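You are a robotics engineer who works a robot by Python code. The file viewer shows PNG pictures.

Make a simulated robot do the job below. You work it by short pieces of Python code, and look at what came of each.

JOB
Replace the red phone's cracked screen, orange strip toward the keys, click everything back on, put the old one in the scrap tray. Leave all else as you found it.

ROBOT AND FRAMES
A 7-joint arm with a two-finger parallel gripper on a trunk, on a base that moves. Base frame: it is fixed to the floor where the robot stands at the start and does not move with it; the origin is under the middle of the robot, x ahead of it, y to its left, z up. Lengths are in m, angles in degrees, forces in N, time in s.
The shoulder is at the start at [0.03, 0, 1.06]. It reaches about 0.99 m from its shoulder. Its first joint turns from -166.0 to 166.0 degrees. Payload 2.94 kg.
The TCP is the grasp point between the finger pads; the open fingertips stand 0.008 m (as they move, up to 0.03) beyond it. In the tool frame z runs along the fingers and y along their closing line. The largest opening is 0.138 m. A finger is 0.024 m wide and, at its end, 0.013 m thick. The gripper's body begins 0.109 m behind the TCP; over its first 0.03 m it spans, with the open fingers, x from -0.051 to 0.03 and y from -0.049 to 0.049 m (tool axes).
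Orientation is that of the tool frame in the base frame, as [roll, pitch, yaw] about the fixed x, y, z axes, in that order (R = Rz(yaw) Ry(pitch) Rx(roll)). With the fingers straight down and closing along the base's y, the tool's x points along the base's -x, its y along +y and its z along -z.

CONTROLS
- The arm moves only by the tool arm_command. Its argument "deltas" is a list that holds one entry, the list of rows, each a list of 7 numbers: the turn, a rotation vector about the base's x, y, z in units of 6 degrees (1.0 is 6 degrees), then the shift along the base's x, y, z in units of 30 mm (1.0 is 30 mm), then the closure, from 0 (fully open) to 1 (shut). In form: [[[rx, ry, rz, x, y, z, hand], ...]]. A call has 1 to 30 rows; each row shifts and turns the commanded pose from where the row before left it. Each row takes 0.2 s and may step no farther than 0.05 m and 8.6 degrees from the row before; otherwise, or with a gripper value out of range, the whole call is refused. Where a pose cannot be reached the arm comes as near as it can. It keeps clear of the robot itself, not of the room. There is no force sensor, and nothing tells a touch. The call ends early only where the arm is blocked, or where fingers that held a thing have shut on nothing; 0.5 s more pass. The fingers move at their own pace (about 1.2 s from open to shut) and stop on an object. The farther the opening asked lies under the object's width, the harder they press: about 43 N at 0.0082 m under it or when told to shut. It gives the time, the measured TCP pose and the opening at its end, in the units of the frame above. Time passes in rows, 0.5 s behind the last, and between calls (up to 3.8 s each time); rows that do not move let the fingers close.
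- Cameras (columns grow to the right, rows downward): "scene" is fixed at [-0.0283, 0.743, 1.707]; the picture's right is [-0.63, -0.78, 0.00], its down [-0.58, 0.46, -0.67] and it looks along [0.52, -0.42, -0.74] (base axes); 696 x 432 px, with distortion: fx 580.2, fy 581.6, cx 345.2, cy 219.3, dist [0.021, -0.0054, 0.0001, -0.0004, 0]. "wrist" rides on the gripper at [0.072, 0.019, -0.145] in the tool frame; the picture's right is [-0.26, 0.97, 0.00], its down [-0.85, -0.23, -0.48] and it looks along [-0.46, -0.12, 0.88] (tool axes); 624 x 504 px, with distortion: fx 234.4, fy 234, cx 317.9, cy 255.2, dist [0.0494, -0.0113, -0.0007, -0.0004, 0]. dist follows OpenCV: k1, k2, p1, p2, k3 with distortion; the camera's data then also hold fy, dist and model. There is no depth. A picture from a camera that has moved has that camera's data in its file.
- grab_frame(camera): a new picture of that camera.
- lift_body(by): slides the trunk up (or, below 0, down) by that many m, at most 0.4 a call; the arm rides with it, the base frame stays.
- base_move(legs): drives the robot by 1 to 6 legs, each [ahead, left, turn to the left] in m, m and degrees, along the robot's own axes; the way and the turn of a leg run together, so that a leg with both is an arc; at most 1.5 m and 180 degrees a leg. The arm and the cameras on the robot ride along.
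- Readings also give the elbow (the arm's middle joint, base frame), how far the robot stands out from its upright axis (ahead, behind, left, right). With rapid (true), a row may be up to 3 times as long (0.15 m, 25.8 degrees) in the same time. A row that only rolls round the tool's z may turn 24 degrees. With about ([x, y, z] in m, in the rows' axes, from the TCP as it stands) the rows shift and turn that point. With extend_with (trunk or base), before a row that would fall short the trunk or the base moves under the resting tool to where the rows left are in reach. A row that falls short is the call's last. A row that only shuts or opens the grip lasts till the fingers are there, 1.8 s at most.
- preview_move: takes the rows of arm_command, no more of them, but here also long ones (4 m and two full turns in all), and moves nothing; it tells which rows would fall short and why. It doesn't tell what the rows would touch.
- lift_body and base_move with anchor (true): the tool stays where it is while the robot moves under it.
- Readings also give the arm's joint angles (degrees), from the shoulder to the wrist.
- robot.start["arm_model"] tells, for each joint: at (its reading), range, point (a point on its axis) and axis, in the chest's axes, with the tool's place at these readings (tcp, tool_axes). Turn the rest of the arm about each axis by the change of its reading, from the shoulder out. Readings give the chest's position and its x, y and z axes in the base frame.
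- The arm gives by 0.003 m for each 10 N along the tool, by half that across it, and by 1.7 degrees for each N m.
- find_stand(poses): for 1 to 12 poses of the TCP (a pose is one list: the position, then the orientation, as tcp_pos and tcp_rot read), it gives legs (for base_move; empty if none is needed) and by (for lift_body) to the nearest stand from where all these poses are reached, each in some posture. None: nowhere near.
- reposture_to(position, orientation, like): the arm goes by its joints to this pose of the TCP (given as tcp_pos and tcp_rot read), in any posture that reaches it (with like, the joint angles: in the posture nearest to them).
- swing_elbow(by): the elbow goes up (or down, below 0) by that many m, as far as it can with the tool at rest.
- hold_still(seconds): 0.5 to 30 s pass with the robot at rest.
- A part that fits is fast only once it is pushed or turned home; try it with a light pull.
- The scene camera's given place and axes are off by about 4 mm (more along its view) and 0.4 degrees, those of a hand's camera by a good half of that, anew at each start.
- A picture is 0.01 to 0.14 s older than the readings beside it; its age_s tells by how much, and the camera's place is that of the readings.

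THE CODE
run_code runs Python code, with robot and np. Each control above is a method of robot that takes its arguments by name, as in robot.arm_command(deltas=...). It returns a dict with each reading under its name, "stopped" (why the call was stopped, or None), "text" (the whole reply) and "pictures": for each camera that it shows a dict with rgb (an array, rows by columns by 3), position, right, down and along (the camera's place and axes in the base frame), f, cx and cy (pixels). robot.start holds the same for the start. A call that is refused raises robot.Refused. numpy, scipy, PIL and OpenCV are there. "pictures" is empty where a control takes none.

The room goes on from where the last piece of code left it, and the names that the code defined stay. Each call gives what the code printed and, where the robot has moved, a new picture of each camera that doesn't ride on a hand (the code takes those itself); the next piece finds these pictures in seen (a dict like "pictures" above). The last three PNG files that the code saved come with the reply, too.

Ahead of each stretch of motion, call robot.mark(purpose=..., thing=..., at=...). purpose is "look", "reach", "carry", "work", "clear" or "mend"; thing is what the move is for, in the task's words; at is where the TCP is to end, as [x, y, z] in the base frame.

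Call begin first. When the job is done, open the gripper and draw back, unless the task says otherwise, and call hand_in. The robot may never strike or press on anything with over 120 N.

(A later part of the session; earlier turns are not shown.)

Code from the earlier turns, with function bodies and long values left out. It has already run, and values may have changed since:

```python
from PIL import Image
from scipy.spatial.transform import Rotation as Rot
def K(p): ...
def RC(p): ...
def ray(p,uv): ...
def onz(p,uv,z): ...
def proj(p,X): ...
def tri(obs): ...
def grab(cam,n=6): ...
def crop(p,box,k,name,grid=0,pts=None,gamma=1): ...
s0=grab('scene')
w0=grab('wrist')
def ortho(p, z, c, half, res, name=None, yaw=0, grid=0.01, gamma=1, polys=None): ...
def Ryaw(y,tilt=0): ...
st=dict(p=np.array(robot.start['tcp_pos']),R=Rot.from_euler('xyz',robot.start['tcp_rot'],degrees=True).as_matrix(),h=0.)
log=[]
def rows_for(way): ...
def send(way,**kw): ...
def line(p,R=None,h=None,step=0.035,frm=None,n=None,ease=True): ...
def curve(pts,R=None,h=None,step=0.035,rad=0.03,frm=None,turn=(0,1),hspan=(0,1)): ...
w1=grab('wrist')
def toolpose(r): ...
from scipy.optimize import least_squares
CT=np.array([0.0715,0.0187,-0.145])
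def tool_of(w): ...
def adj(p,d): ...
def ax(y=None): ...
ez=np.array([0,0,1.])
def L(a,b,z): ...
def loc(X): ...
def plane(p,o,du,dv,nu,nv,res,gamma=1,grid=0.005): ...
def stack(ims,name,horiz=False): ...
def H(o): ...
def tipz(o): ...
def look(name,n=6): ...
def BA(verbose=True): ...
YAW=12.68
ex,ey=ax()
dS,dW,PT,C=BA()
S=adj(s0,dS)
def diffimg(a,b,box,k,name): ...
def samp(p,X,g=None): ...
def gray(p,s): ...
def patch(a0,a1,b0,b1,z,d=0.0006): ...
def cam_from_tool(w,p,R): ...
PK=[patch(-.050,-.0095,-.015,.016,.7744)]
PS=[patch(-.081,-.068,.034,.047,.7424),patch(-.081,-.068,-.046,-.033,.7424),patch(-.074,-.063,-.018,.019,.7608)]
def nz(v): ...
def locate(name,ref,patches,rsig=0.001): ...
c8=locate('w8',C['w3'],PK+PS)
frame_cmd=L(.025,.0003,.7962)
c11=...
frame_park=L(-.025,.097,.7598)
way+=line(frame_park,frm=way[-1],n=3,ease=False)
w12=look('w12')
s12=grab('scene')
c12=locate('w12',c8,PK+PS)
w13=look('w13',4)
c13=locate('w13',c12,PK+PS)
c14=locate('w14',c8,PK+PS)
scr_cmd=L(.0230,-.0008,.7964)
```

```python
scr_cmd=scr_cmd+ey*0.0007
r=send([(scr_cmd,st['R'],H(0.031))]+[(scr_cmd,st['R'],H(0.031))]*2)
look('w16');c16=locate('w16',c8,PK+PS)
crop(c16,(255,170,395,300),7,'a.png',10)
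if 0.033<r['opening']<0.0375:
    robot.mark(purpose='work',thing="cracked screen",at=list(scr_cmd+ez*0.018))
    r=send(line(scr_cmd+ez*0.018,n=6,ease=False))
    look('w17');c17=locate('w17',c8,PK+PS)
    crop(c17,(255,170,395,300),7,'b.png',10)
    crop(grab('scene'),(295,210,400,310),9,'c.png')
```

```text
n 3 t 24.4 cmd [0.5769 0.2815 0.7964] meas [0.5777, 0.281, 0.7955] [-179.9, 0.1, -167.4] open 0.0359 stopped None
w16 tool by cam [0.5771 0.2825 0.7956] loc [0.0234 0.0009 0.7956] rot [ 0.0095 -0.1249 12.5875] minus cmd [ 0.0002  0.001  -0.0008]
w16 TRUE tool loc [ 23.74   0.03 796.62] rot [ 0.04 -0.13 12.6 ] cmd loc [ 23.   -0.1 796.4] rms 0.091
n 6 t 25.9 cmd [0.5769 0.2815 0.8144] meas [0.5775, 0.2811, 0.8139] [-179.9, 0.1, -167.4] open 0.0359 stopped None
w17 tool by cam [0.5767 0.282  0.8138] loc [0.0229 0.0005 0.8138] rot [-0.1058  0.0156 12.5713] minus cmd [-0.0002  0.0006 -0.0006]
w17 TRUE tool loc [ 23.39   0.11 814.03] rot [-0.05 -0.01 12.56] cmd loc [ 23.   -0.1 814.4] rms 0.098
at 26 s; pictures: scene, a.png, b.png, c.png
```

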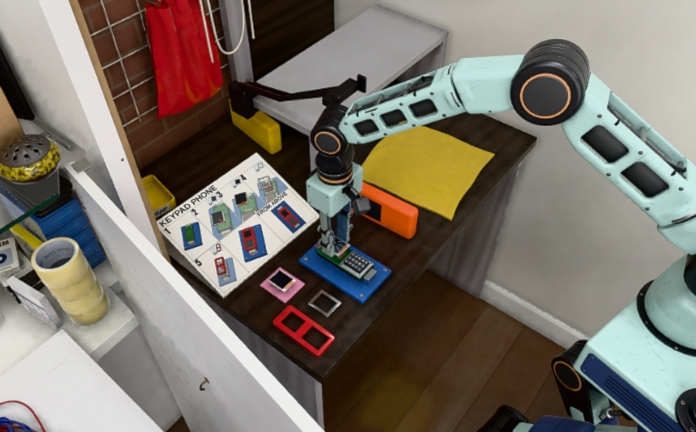

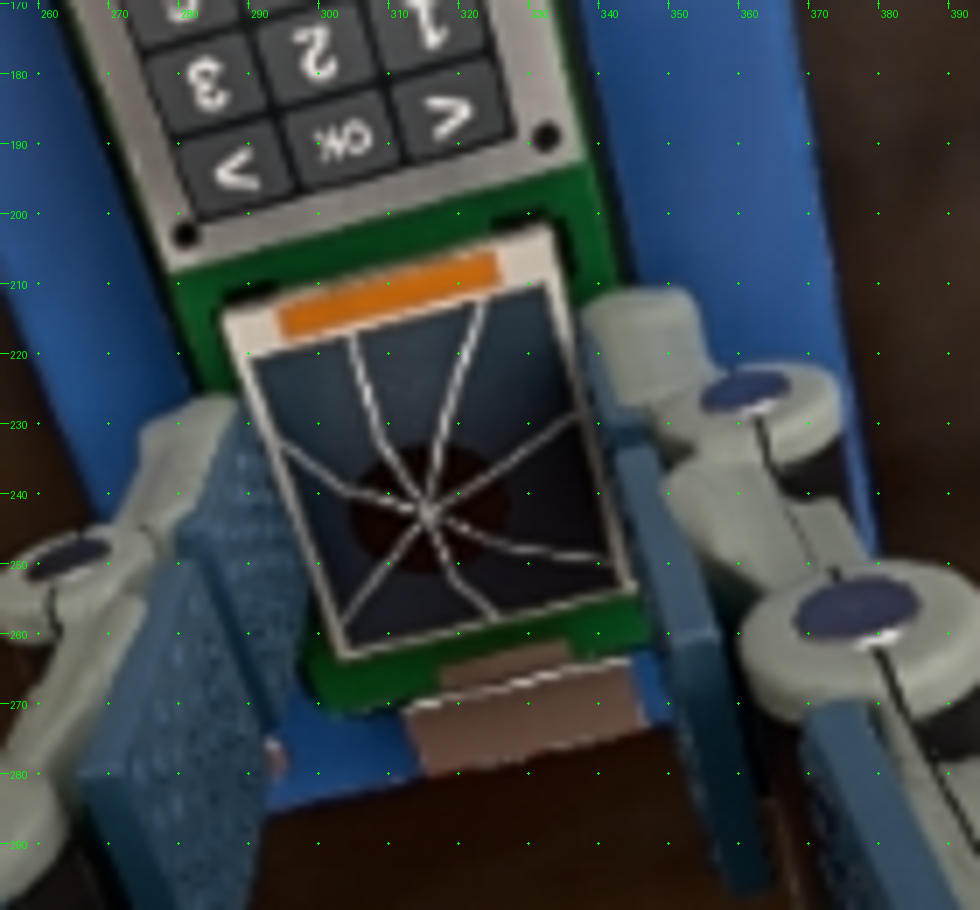

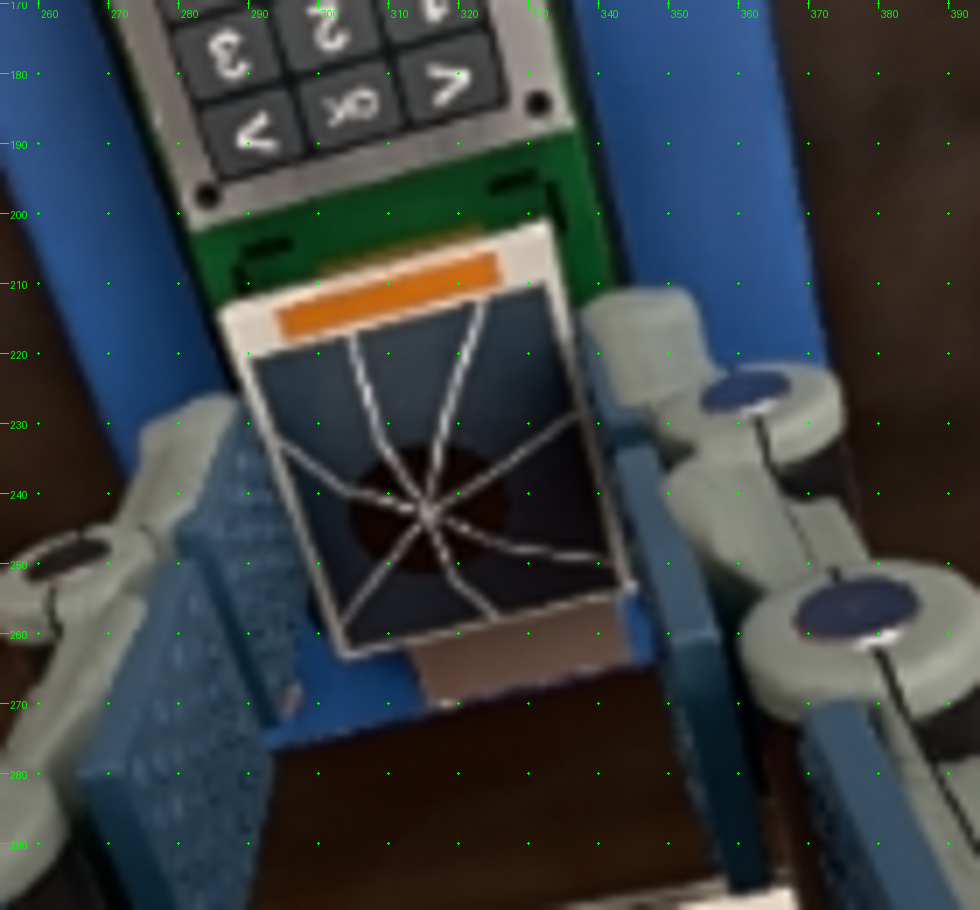

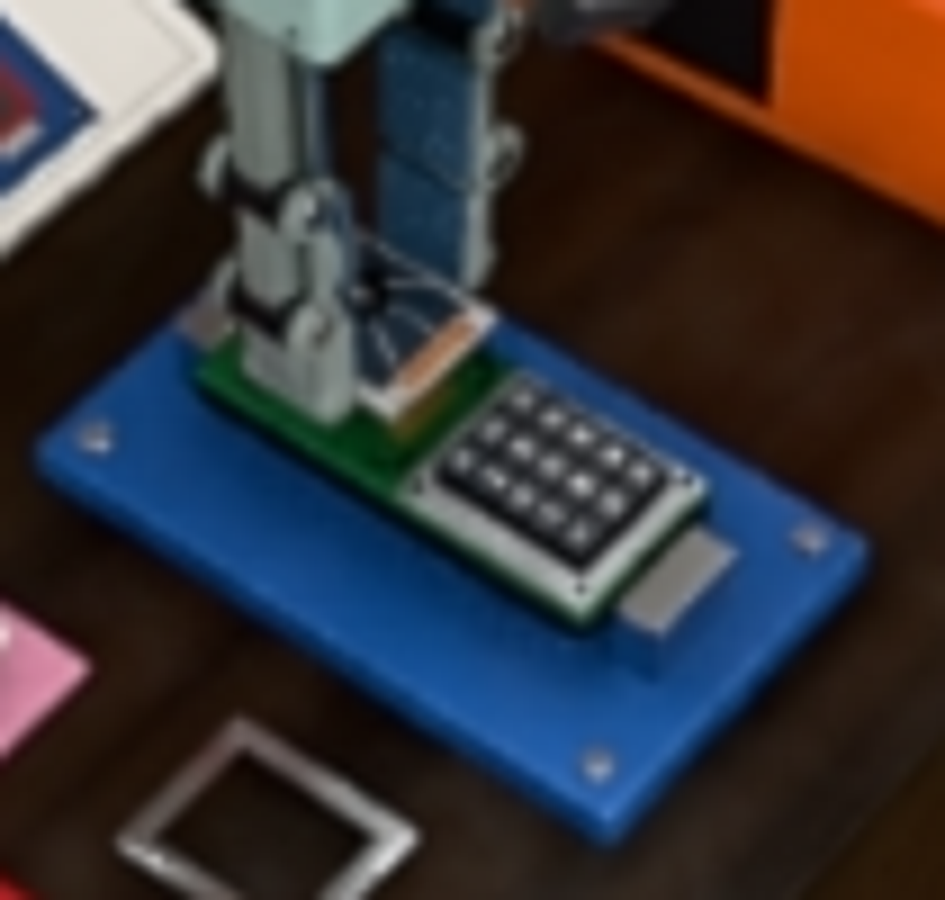

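```python
for k,a,b in [('rimFR',(152,173.5),(583.5,376)),('cardNR',(320,215.5),None)]:
    if b: X,e=tri([(S,a),(C['w0'],b)]);print(k,X,loc(X),e)
for z in (.755,.76,.765): print(z,'rimNR',loc(onz(S,(175,197),z)),'rimFR',loc(onz(S,(152,173.5),z)),'front rim vis',loc(onz(S,(152,211),z)))
for z in (.80,.82,.84,.86): print(z,'cardtop',loc(onz(S,(155,221),z)),loc(onz(S,(256,151.5),z)),loc(onz(C['w0'],(600,352.5),z)))
print('cardbot',loc(onz(S,(223,298),.733)),loc(onz(S,(320,215.5),.733)))
print('wall',loc(onz(S,(141,168),.73)),loc(onz(S,(228,113),.73)))
crop(w1,(470,220,624,470),5,'a.png',10,gamma=.7)
crop(s0,(0,0,260,300),4,'b.png',20,gamma=.7)
crop(s0,(125,160,195,230),12,'c.png',5,gamma=.7)
```

```text
rimFR [1.0396 0.4717 0.7584] [0.5161 0.0839 0.7584] [array([-0.1, -0.3]), array([-0.1, -0.3])]
0.755 rimNR [0.4161 0.0999 0.755 ] rimFR [0.5188 0.0826 0.755 ] front rim vis [0.4222 0.1605 0.755 ]
0.76 rimNR [0.4115 0.1024 0.76  ] rimFR [0.5136 0.0853 0.76  ] front rim vis [0.4175 0.1627 0.76  ]
0.765 rimNR [0.4068 0.1049 0.765 ] rimFR [0.5085 0.0879 0.765 ] front rim vis [0.4128 0.1649 0.765 ]
0.8 cardtop [0.3525 0.1949 0.8   ] [ 0.3419 -0.0941  0.8   ] [0.3642 0.0799 0.8   ]
0.82 cardtop [0.3344 0.2034 0.82  ] [ 0.324  -0.0791  0.82  ] [0.3275 0.0617 0.82  ]
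0.84 cardtop [0.3164 0.212  0.84  ] [ 0.3062 -0.0642  0.84  ] [0.2908 0.0434 0.84  ]
0.86 cardtop [0.2983 0.2205 0.86  ] [ 0.2884 -0.0493  0.86  ] [0.2541 0.0251 0.86  ]
cardbot [0.1413 0.2149 0.733 ] [ 0.1341 -0.0782  0.733 ]
wall [0.5813 0.0737 0.73  ] [ 0.5738 -0.2114  0.73  ]
at 26 s; pictures: a.png, b.png, c.png
```

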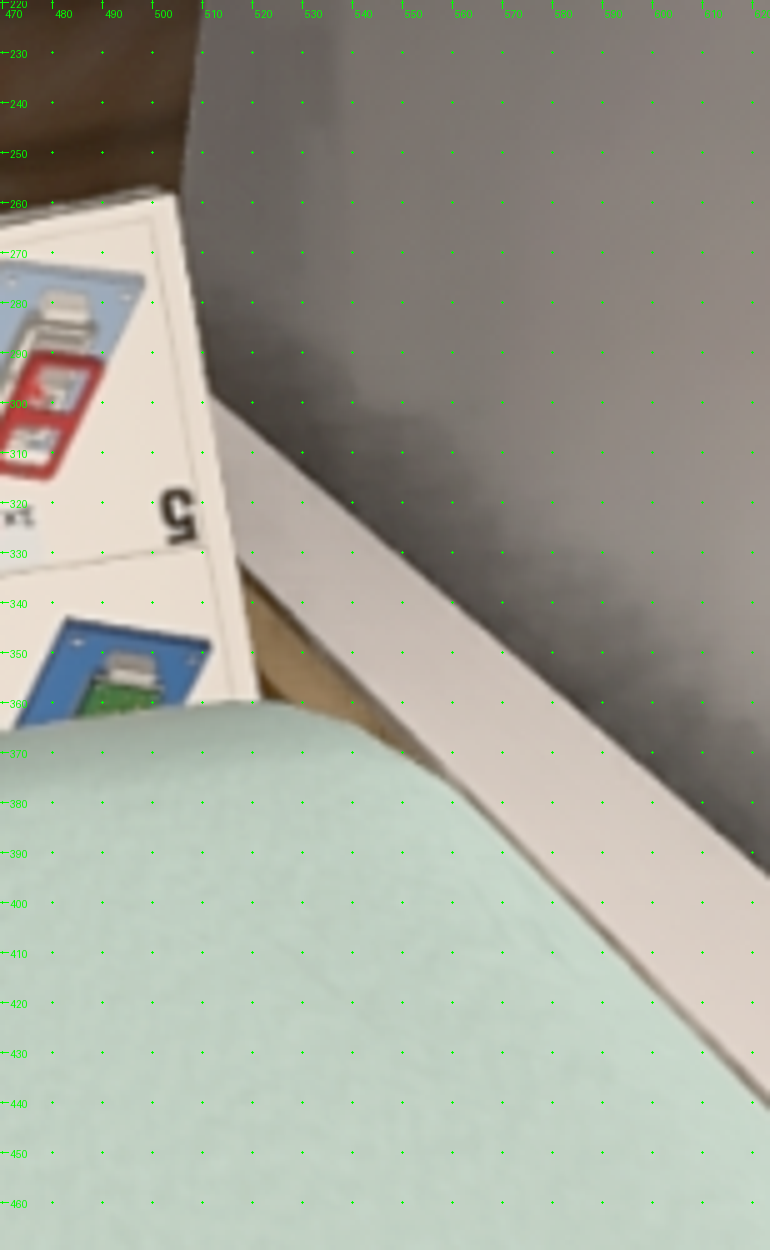

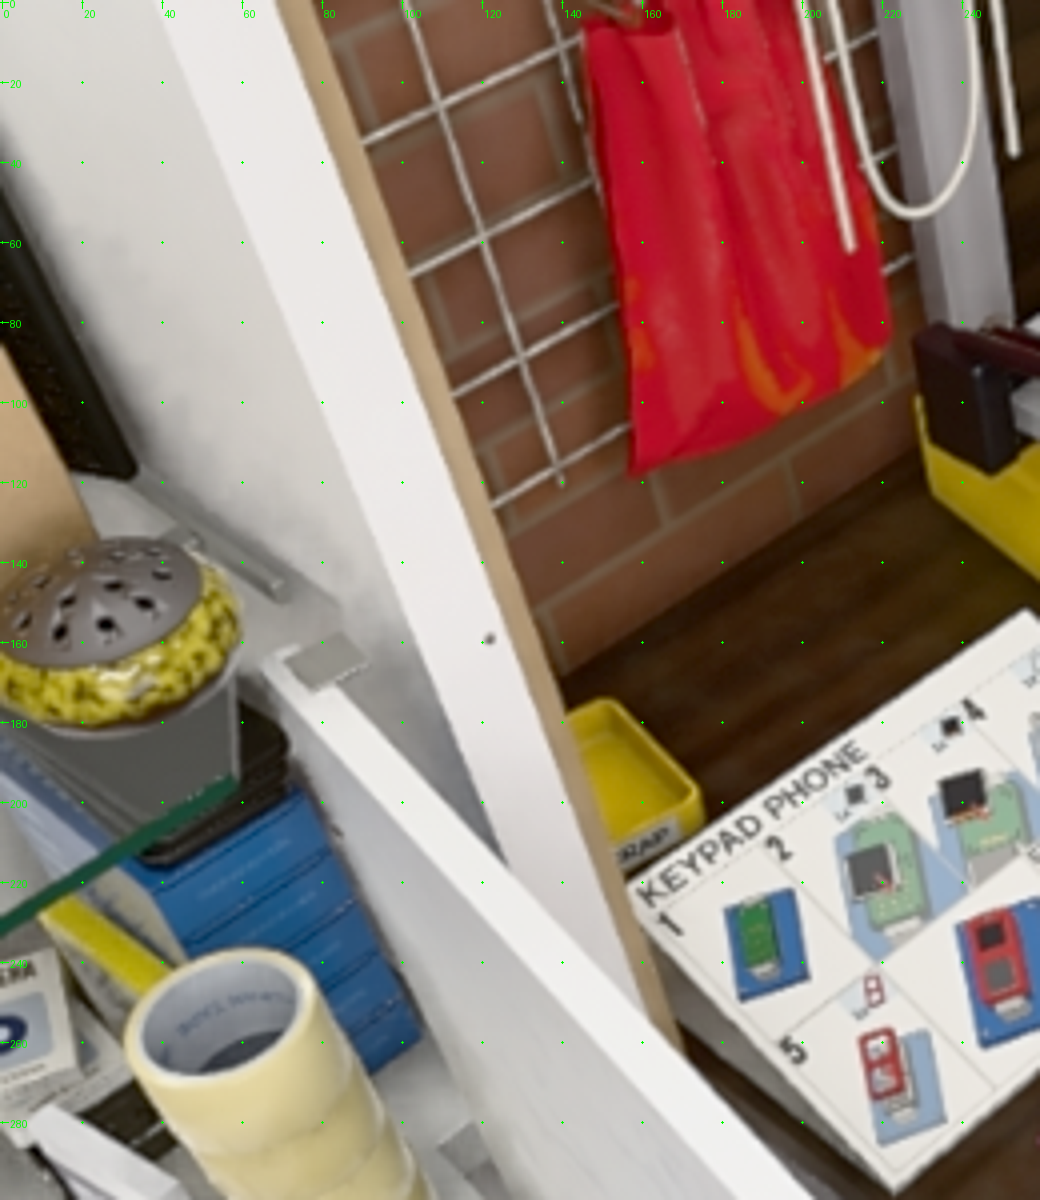

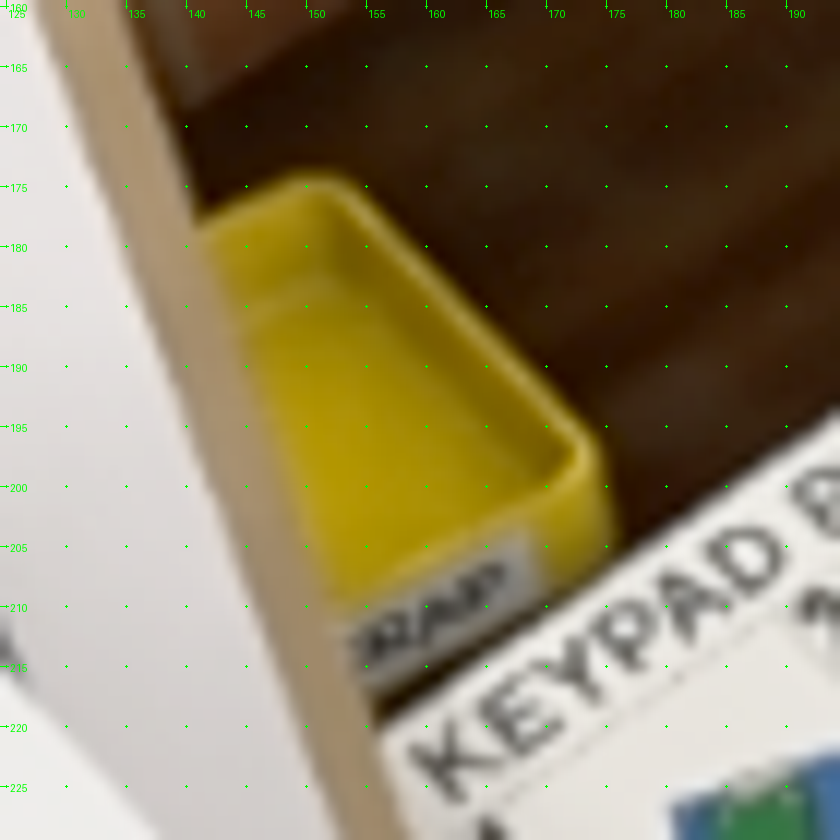

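```python
print('kneeR',tri([(S,(572,372)),(C['w0'],(245,55))]))
print('kneeL',tri([(S,(505,432)),(C['w0'],(362,15))]))
def vline(A,B):
    (o1,d1),(o2,d2)=ray(*A),ray(*B);t=np.linalg.solve(np.array([d1[:2],-d2[:2]]).T,(o2-o1)[:2]);X=o1+d1*t[0];return X[:2],loc(X)[:2]
print('white/wood',vline((S,(100,100)),(C['w1'],(580,396))))
print('white outer',vline((S,(80,100)),(C['w1'],(580,357))))
print('table side foot',loc(onz(C['w0'],(435,108),0)),'right foot',loc(onz(C['w0'],(262,205),0)),loc(onz(S,(481,298),0)))
print('robot',loc(np.zeros(3)))
def eul(R): return [float(x) for x in Rot.from_matrix(R).as_euler('xyz',degrees=True)]
print(Ryaw(25,20)[:,2])
for t in (0,15,25,35,45):
    R=Ryaw(25,t);p=L(.46,.14,.75)-R[:,2]*.03
    print(t,p,robot.find_stand(poses=[[*map(float,p),*eul(R)]])['text'])
crop(s0,(440,200,696,432),5,'a.png',20,gamma=.7)
crop(w0,(150,0,480,130),4,'b.png',20,gamma=.7)
crop(c17,(0,0,624,504),2,'c.png',gamma=.7)
```

```text
kneeR (array([ 0.1517, -0.1443,  0.3673]), [array([4.2, 0.2]), array([3.6, 3.2])])
kneeL (array([0.1584, 0.1356, 0.4145]), [array([-1.6, -0.5]), array([-1. , -1.6])])
white/wood (array([0.7815, 0.576 ]), array([0.2872, 0.2423]))
white outer (array([0.7644, 0.606 ]), array([0.2772, 0.2753]))
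table side foot [-0.1037  0.2143  0.    ] right foot [-0.104  -0.6382  0.    ] [-0.112  -0.6301 -0.    ]
robot [-0.6016 -0.1481  0.    ]
[ 0.31    0.1445 -0.9397]
0 [0.9725 0.5141 0.78  ] legs: None
by: None
15 [0.9655 0.5108 0.779 ] legs: [[0.3, 0.15, 0.0]]
by: 0.0
25 [0.961  0.5087 0.7772] legs: [[0.3, 0.15, 0.0]]
by: 0.0
35 [0.9569 0.5068 0.7746] legs: [[0.3, 0.15, 0.0]]
by: 0.0
45 [0.9533 0.5051 0.7712] legs: [[0.3, 0.15, 0.0]]
by: 0.0
at 26 s; pictures: scene, a.png, b.png, c.png
```

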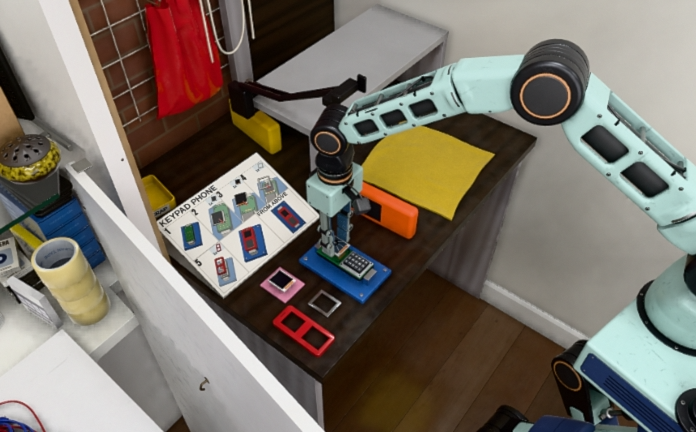

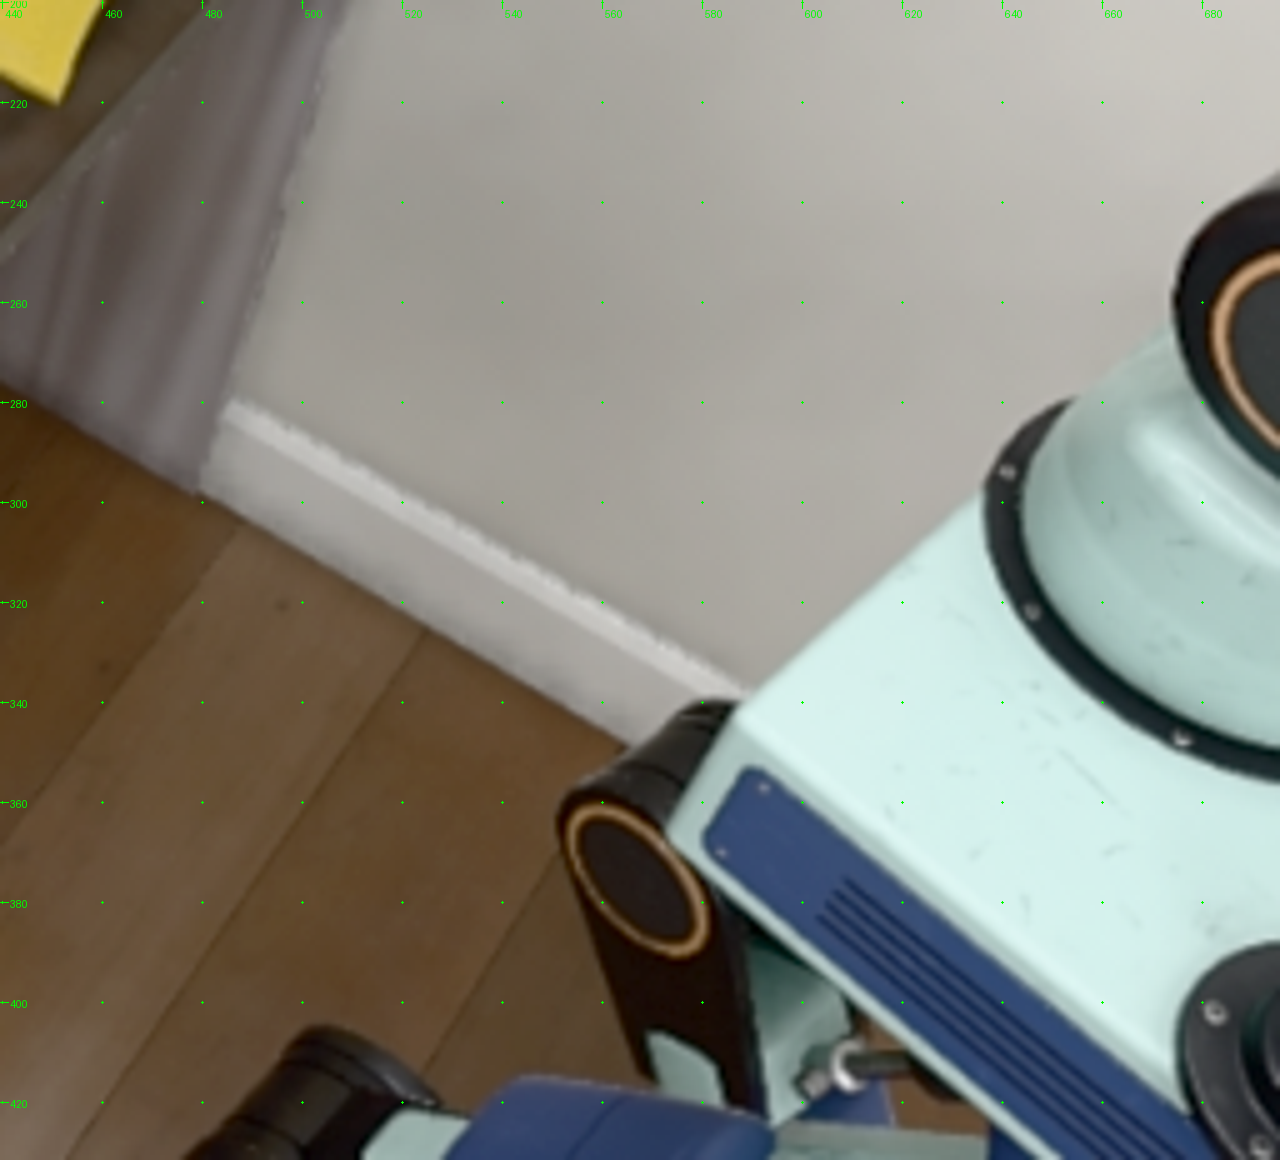

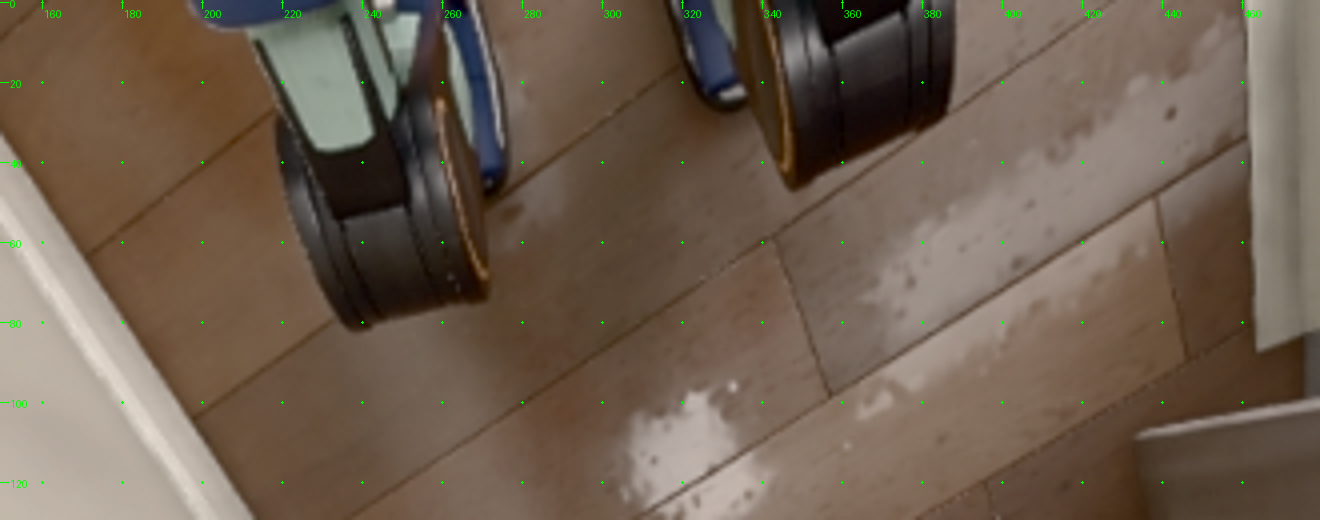

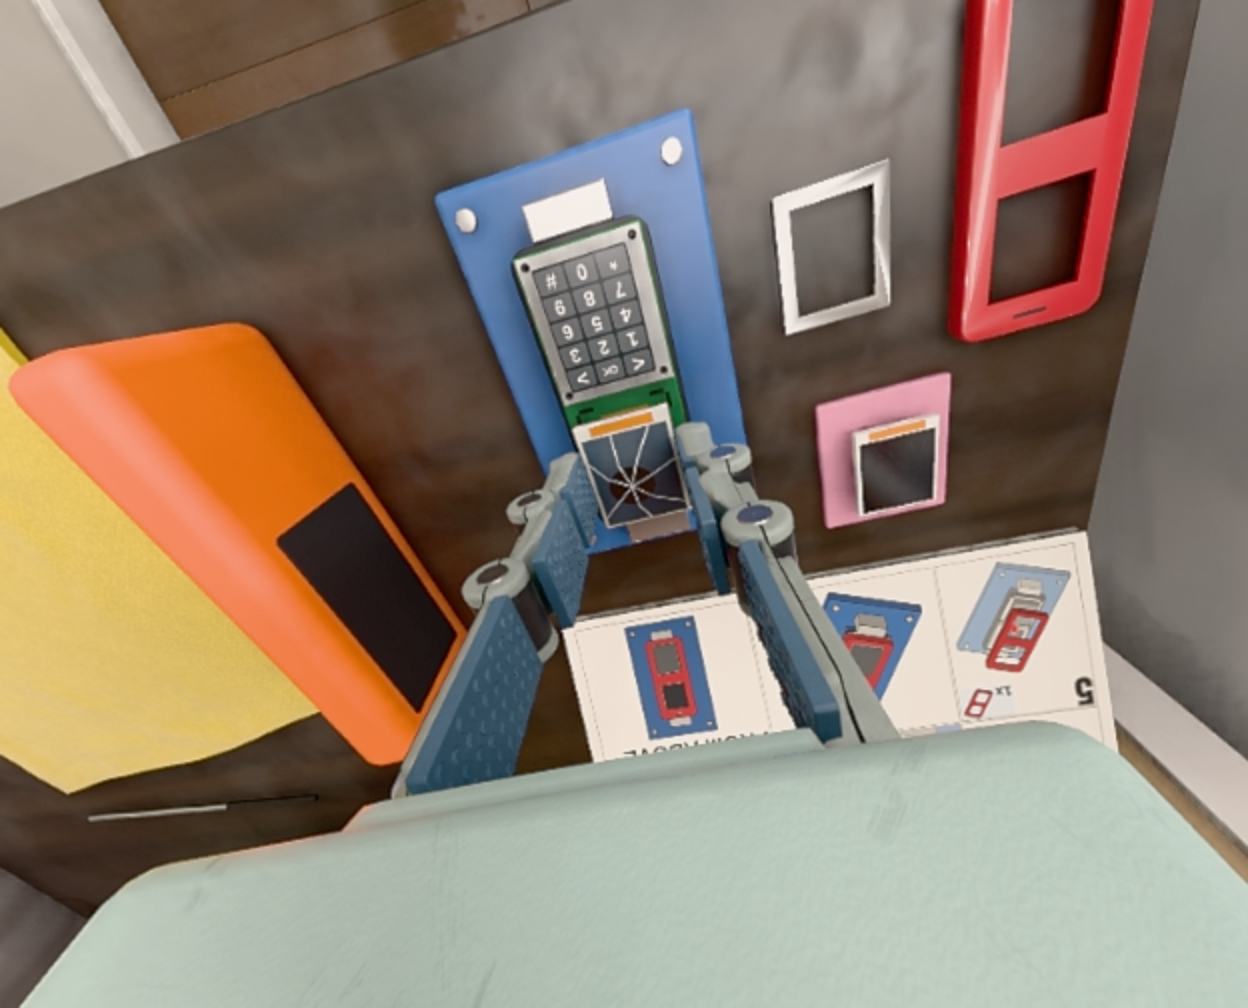

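```python
robot.mark(purpose='carry',thing="cracked screen to the scrap tray",at=[0.955,0.505,0.775])
r=send(curve([scr_cmd+ez*0.07,L(.11,.06,.90)],step=0.04,rad=0.05))
B=L(-.42,.02,0)[:2]-np.array(r['robot x, y, heading'][:2]);h=np.radians(YAW/2)
leg=[float(B[0]*np.cos(h)+B[1]*np.sin(h)),float(-B[0]*np.sin(h)+B[1]*np.cos(h)),YAW];print(leg)
r=robot.base_move(legs=[leg],anchor=True);log.append(r);print(r['text'])
print(loc(np.array([*r['robot x, y, heading'][:2],0])))
w18=look('w18');crop(w18,(0,0,624,504),2,'a.png',gamma=.8)
```

```text
n 6 t 28.3 cmd [0.6486 0.3592 0.9   ] meas [0.6415, 0.3516, 0.8974] [-179.9, 0.2, -167.5] open 0.0359 stopped None
[0.16325826416374292, 0.18536356274306018, 12.68]
time: 29.1
tcp_pos: [0.642, 0.3533, 0.896]
tcp_rot: [-179.9, 0.0, -167.2]
opening: 0.0359
joint angles: [-29.4, 79.7, 11.1, 3.9, -11.2, 96.5, 17.6]
elbow: [0.3415, 0.185, 1.0948]
trunk travel left (down, up): [-0.285, 0.169]
robot x, y, heading: [0.0027, -0.0001, -0.0]
stands out: [0.695, 0.283, 0.403, 0.283]
chest position: [0.0011, 0.0008, 1.0646]
chest axes: [[1.0, 0.0028, -0.0001], [-0.0028, 1.0, -0.0001], [0.0001, 0.0001, 1.0]]
cut short: leg 1
[-0.599  -0.1488  0.    ]
w18 tool by cam [0.6416 0.354  0.8978] loc [0.102  0.0564 0.8978] rot [-0.15   -0.0535 12.7485] minus cmd [-0.007  -0.0052 -0.0022]
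at 29 s; pictures: scene, a.png
```

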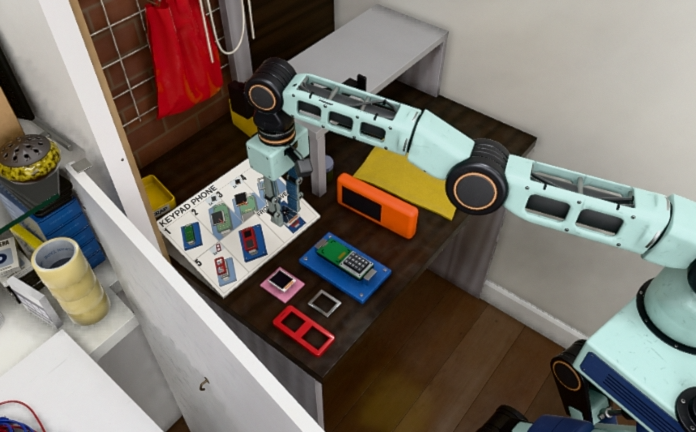

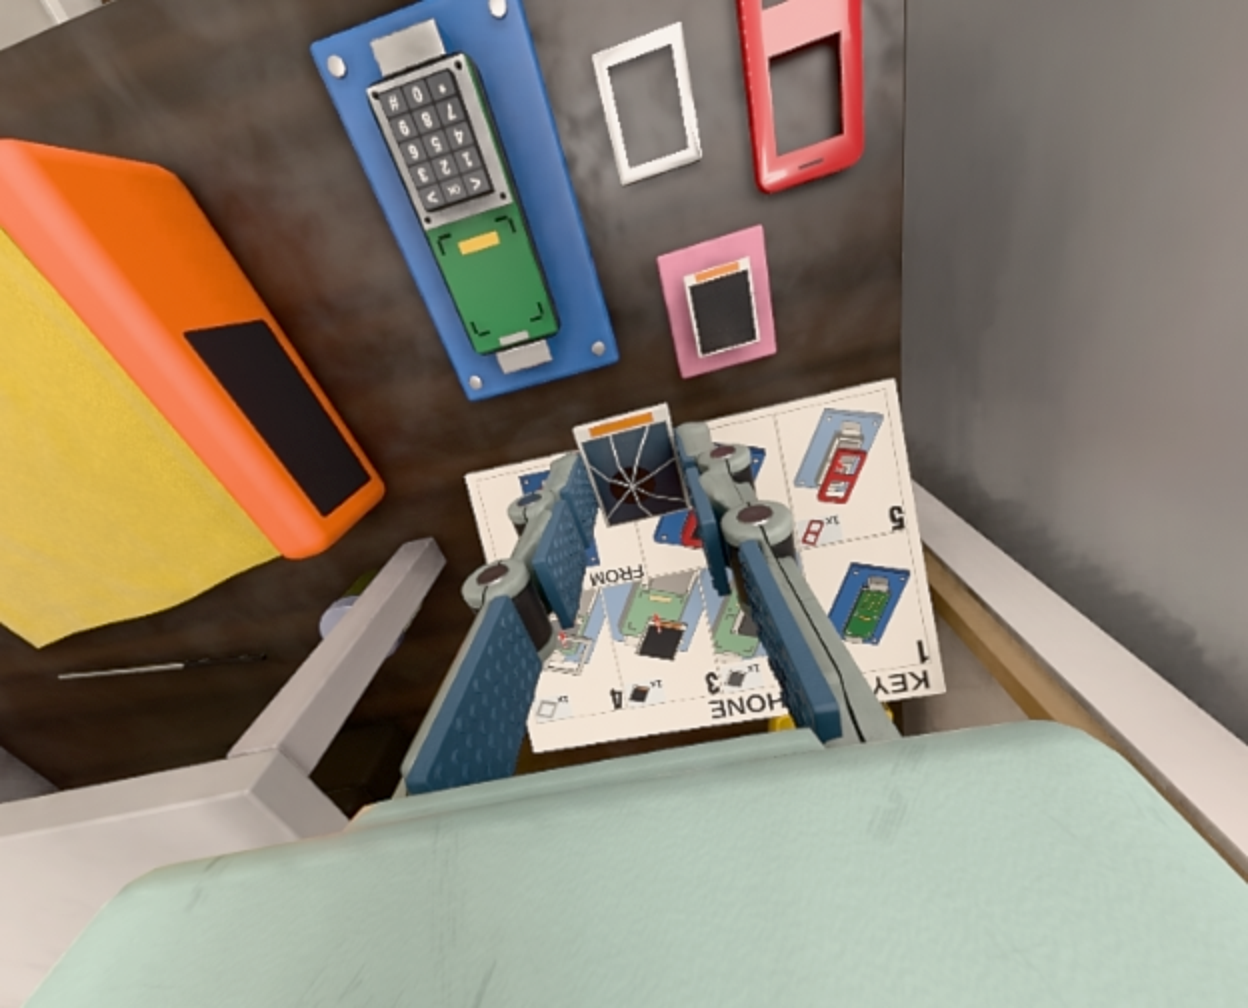

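```python
print(log[-2]['text'])
c18=locate('w18',c8,PK+PS[1:])
st['p']=np.array([0.642,0.3533,0.8968])
way=line(L(.155,.075,.915),Ryaw(17,28))
print(robot.preview_move(deltas=[rows_for(way)])['text'])
for k,a,b in [('cardTL',(155,221),(472.5,346)),('cardTR',(256,151.5),(266.5,376.5)),('riser',(316,133),(126,396))]:
    X,e=tri([(S,a),(c18,b)]);print(k,loc(X),e)
crop(c18,(240,260,560,400),4.5,'a.png',10,gamma=.7)
ortho(c18,0.7655,L(.025,0,0),(0.04,0.04),0.0001,'b.png',yaw=YAW,grid=.005)
ortho(c17,0.7477,L(.072,0.116,0),(0.04,0.04),0.0001,'c.png',yaw=YAW,grid=.005);a=Image.open('c.png').copy()
ortho(c18,0.7477,L(.072,0.116,0),(0.04,0.04),0.0001,'c.png',yaw=YAW,grid=.005);stack([a,Image.open('c.png').copy()],'c.png',True)
```

```text
time: 28.3
tcp_pos: [0.6415, 0.3516, 0.8974]
tcp_rot: [-179.9, 0.2, -167.5]
opening: 0.0359
joint angles: [-29.2, 78.1, 11.3, 7.2, -11.2, 94.7, 18.0]
elbow: [0.3392, 0.1784, 1.1056]
out of reach, approached as far as the arm can: row 6 (row 6: the arm is stretched; short by 0.01 m and 0.0 degrees)
joints allow a turn about the tool's z of: [150.0, -190.0]
trunk travel left (down, up): [-0.28, 0.174]
robot x, y, heading: [-0.0015, 0.0016, 0.0]
stands out: [0.695, 0.283, 0.404, 0.283]
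chest position: [0.0, -0.0002, 1.0646]
chest axes: [[1.0, 0.0, 0.0], [0.0, 1.0, 0.0], [0.0, 0.0, 1.0]]
w18 TRUE tool loc [102.94  55.82 898.09] rot [-0.13 -0.07 12.7 ] cmd loc [110.  60. 900.] rms 0.509
would fall short: row 2, 3, 4, 5, 6 (row 2: joint 4 at its end (1 is at the shoulder); short by 0.005 m and 3.0 degrees; another posture of the arm reaches the last pose; with extend_with the robot looks for a place from which the rows are in reach)
cardTL [0.332  0.2046 0.8212] [array([0.2, 0.5]), array([0.1, 0.9])]
cardTR [ 0.328  -0.0828  0.816 ] [array([ 0.1, -0.2]), array([ 0.3, -0.3])]
riser [ 0.176  -0.1222  0.9235] [array([-0.5, -0.2]), array([-1.1, -1.1])]
at 29 s; pictures: scene, a.png, b.png, c.png
```

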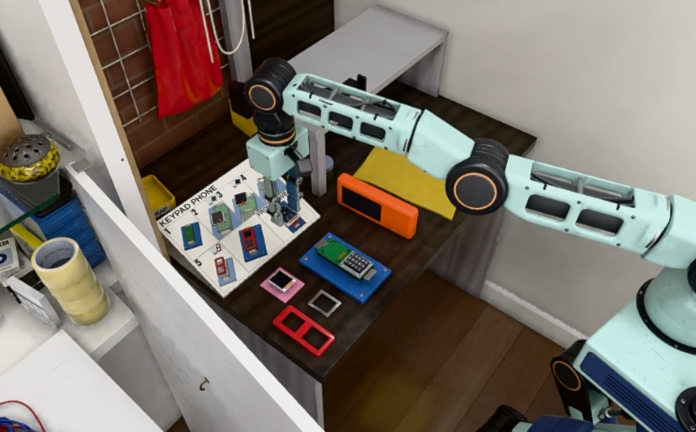

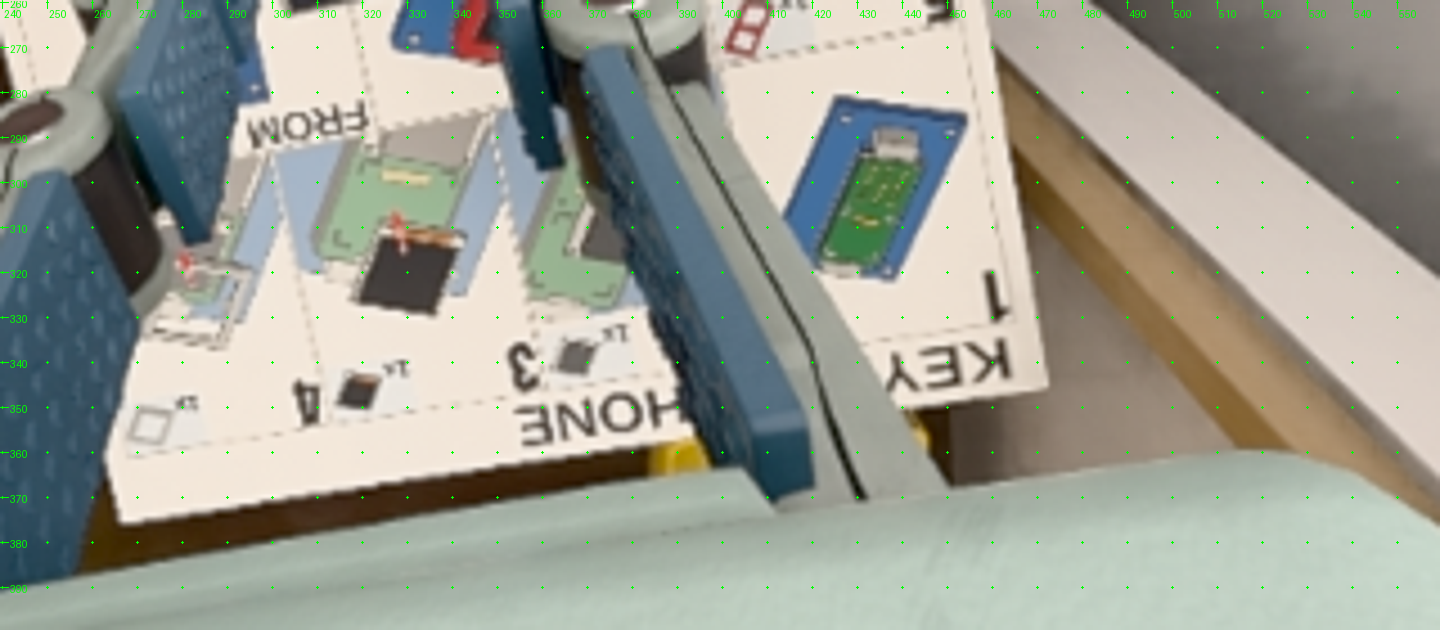

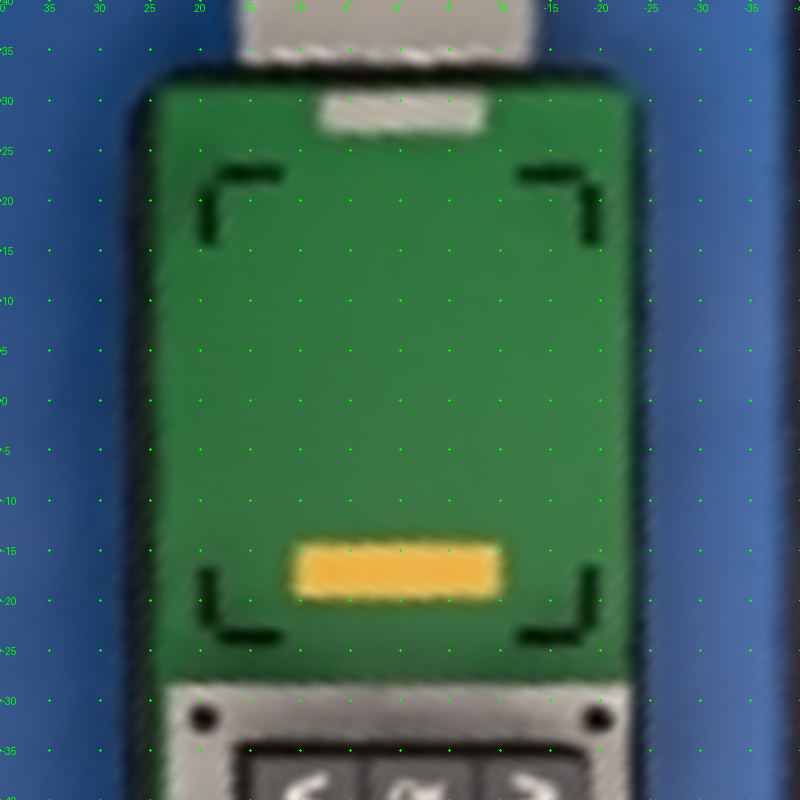

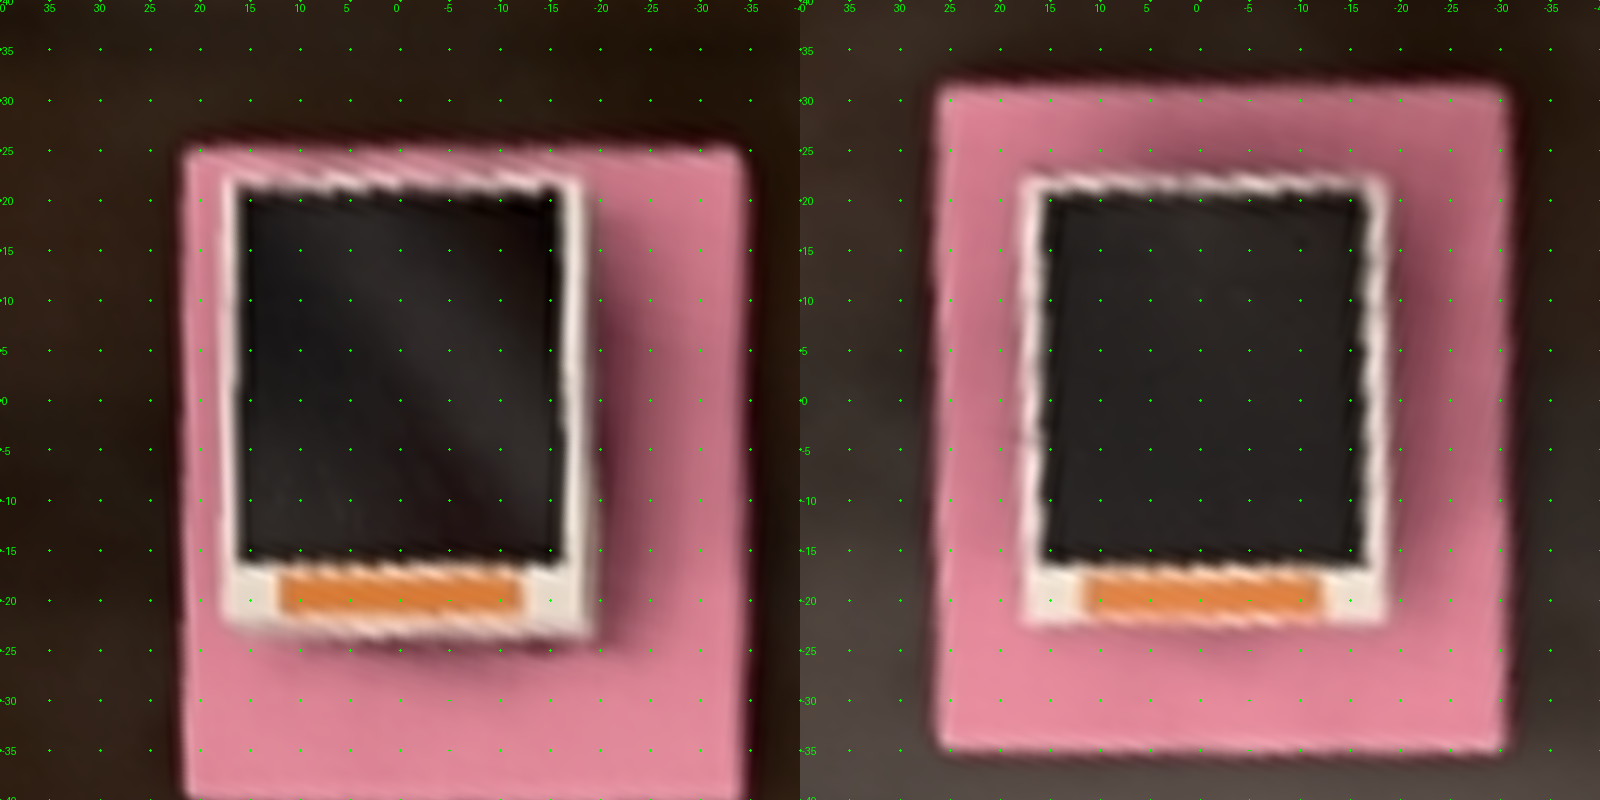

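```python
AM=robot.start['arm_model']
def FK(q,chest,cyaw=0):
    T=np.eye(4);T[:3,:3]=Rot.from_euler('z',cyaw,degrees=True).as_matrix();T[:3,3]=chest;pts=[]
    for a,pt,axx,qq in zip(AM['at'],AM['point'],AM['axis'],q):
        pt=np.array(pt);pts.append(T[:3,:3]@pt+T[:3,3]);M=np.eye(4);M[:3,:3]=Rot.from_rotvec(np.array(axx)*np.radians(qq-a)).as_matrix();M[:3,3]=pt-M[:3,:3]@pt;T=T@M
    return T[:3,:3]@AM['tcp']+T[:3,3],T[:3,:3]@np.array(AM['tool_axes']).T,pts
def IK(p,R,q0,chest,cyaw=0):
    def f(q):
        a,b,_=FK(q,chest,cyaw);return np.r_[(a-p)*1000,Rot.from_matrix(b@R.T).as_rotvec(degrees=True)*3,(q-q0)*0.01]
    s=least_squares(f,np.array(q0,float),bounds=np.array(AM['range']).T);return s.x,np.linalg.norm(s.fun[:3])
qn=np.array(r['joint angles']);ch=np.array(r['chest position'])
pT,RT=L(.165,.08,.915),Ryaw(19,29)
q1,e=IK(pT,RT,[-29,55,8,55,-8,45,15],ch);print(q1,e)
for t in np.linspace(0,1,6):
    a,b,pts=FK(qn+(q1-qn)*t,ch);print(loc(a),loc(pts[5]))
ch2=L(-.42,.02,1.0646)
for t in (25,29,32):
  for aa in (.45,.46,.47):
    R=Ryaw(15,t);p=L(aa,.142,.748)-R[:,2]*.03
    q,e=IK(p,R,[-8,70,0,40,0,45,0],ch2,YAW);print(t,aa,q.round(0),round(e,1),'cam',loc(p+R@CT))
for p in (L(-.037,.171,.762),L(0,0,.795),L(.072,.116,.775)):
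    print(IK(p,Ryaw(YAW),[0,10,0,110,0,60,0],ch2,YAW))
print('tray NL',loc(onz(c18,(446,356),.759)),'NR',loc(onz(c18,(383,362),.759)))
```

```text
[-31.8859  52.7575   1.4951  59.7651 -12.0606  39.7466  20.8786] 0.0004048093342251583
[0.1022 0.0519 0.8968] [0.102  0.0529 1.1688]
[0.1273 0.0663 0.8978] [0.0981 0.0687 1.1682]
[0.1463 0.0765 0.9   ] [0.089  0.0778 1.1659]
[0.159  0.0821 0.9036] [0.0753 0.0801 1.1624]
[0.1653 0.0832 0.9086] [0.0569 0.0758 1.158 ]
[0.165 0.08  0.915] [0.0339 0.0655 1.1529]
25 0.45 [-9. 88. -0. 11. -3. 54.  8.] 3.4 cam [0.3106 0.1551 0.8764]
25 0.46 [-9. 89. -0. 11. -3. 53.  8.] 7.0 cam [0.3206 0.1551 0.8764]
25 0.47 [-9. 89.  1. 11. -4. 51.  8.] 10.6 cam [0.3306 0.1551 0.8764]
29 0.45 [-10.  80.  -3.  28.  -1.  43.   9.] 0.0 cam [0.302  0.1547 0.8664]
29 0.46 [-10.  89.  -2.  11.  -2.  51.   9.] 0.7 cam [0.312  0.1547 0.8664]
29 0.47 [-9. 89. -1. 11. -3. 49.  9.] 4.3 cam [0.322  0.1547 0.8664]
32 0.45 [-11.  76.  -5.  39.  -0.  34.   9.] 0.0 cam [0.296  0.1545 0.8585]
32 0.46 [-11.  80.  -4.  31.  -1.  38.   9.] 0.0 cam [0.306  0.1545 0.8585]
32 0.47 [-10.  86.  -3.  18.  -2.  44.   9.] 0.0 cam [0.316  0.1545 0.8585]
(array([-24.8863,  33.0708,  -1.9636, 125.6551,   2.9613,  21.314 ,
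        20.4781]), np.float64(0.0011955141908991914))
(array([  2.9975,  28.6372,   0.0679, 124.6234,  -0.063 ,  26.7379,
        -2.8844]), np.float64(0.000885657163928971))
(array([-12.1037,  39.0684,  -0.4604, 108.1072,   0.5455,  32.8243,
        11.2862]), np.float64(0.0007378147669073284))
tray NL [0.4303 0.1985 0.759 ] NR [0.4199 0.0913 0.759 ]
at 29 s; pictures: none, as the robot has not moved
```

```python
robot.mark(purpose='carry',thing="cracked screen to the scrap tray",at=[0.948,0.51,0.775])
r=robot.reposture_to(position=[float(x) for x in pT],orientation=eul(RT),like=[float(x) for x in q1]);log.append(r);print(r['text'])
if r['joint angles'][3]>35 and not r['stopped']:
    B=L(-.414,.02,0)[:2]-np.array(r['robot x, y, heading'][:2]);h=np.radians(YAW/2)
    leg=[float(B[0]*np.cos(h)+B[1]*np.sin(h)),float(-B[0]*np.sin(h)+B[1]*np.cos(h)),YAW];print(leg)
    r=robot.base_move(legs=[leg],anchor=True);log.append(r);print(r['text'])
    print(loc(np.array([*r['robot x, y, heading'][:2],0])))
st['p'],st['R']=toolpose(r)
w19=look('w19');crop(w19,(0,0,624,504),2,'a.png',gamma=.8)
```

```text
time: 31.2
tcp_pos: [0.6974, 0.3913, 0.9152]
tcp_rot: [-180.0, 28.9, -161.1]
opening: 0.0359
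joint angles: [-31.7, 52.8, 1.6, 59.8, -12.5, 39.9, 21.3]
elbow: [0.294, 0.1642, 1.2603]
trunk travel left (down, up): [-0.285, 0.169]
robot x, y, heading: [0.0026, -0.0002, -0.0]
stands out: [0.731, 0.283, 0.425, 0.283]
chest position: [0.0018, 0.002, 1.0665]
chest axes: [[1.0, 0.0028, 0.0], [-0.0028, 1.0, 0.0001], [0.0, -0.0001, 1.0]]
[0.16534541472169675, 0.18826787895013747, 12.68]
time: 37.0
tcp_pos: [0.6949, 0.3945, 0.9145]
tcp_rot: [-179.9, 28.6, -160.6]
opening: 0.0359
joint angles: [-1.0, 21.2, 5.5, 116.5, -6.9, 13.8, 5.4]
elbow: [0.3237, 0.2594, 1.39]
trunk travel left (down, up): [-0.286, 0.168]
robot x, y, heading: [0.1361, 0.2089, 12.8]
stands out: [0.609, 0.283, 0.283, 0.283]
chest position: [0.141, 0.2106, 1.0664]
chest axes: [[0.9746, 0.2239, 0.0001], [-0.2239, 0.9746, 0.0001], [0.0, -0.0001, 1.0]]
[-0.423   0.0258  0.    ]
w19 tool by cam [0.6949 0.3963 0.9142] loc [0.1633 0.086  0.9142] rot [  0.0249 -28.613   19.2241] minus cmd [-0.      0.0018 -0.0003]
at 37 s; pictures: scene, a.png
```

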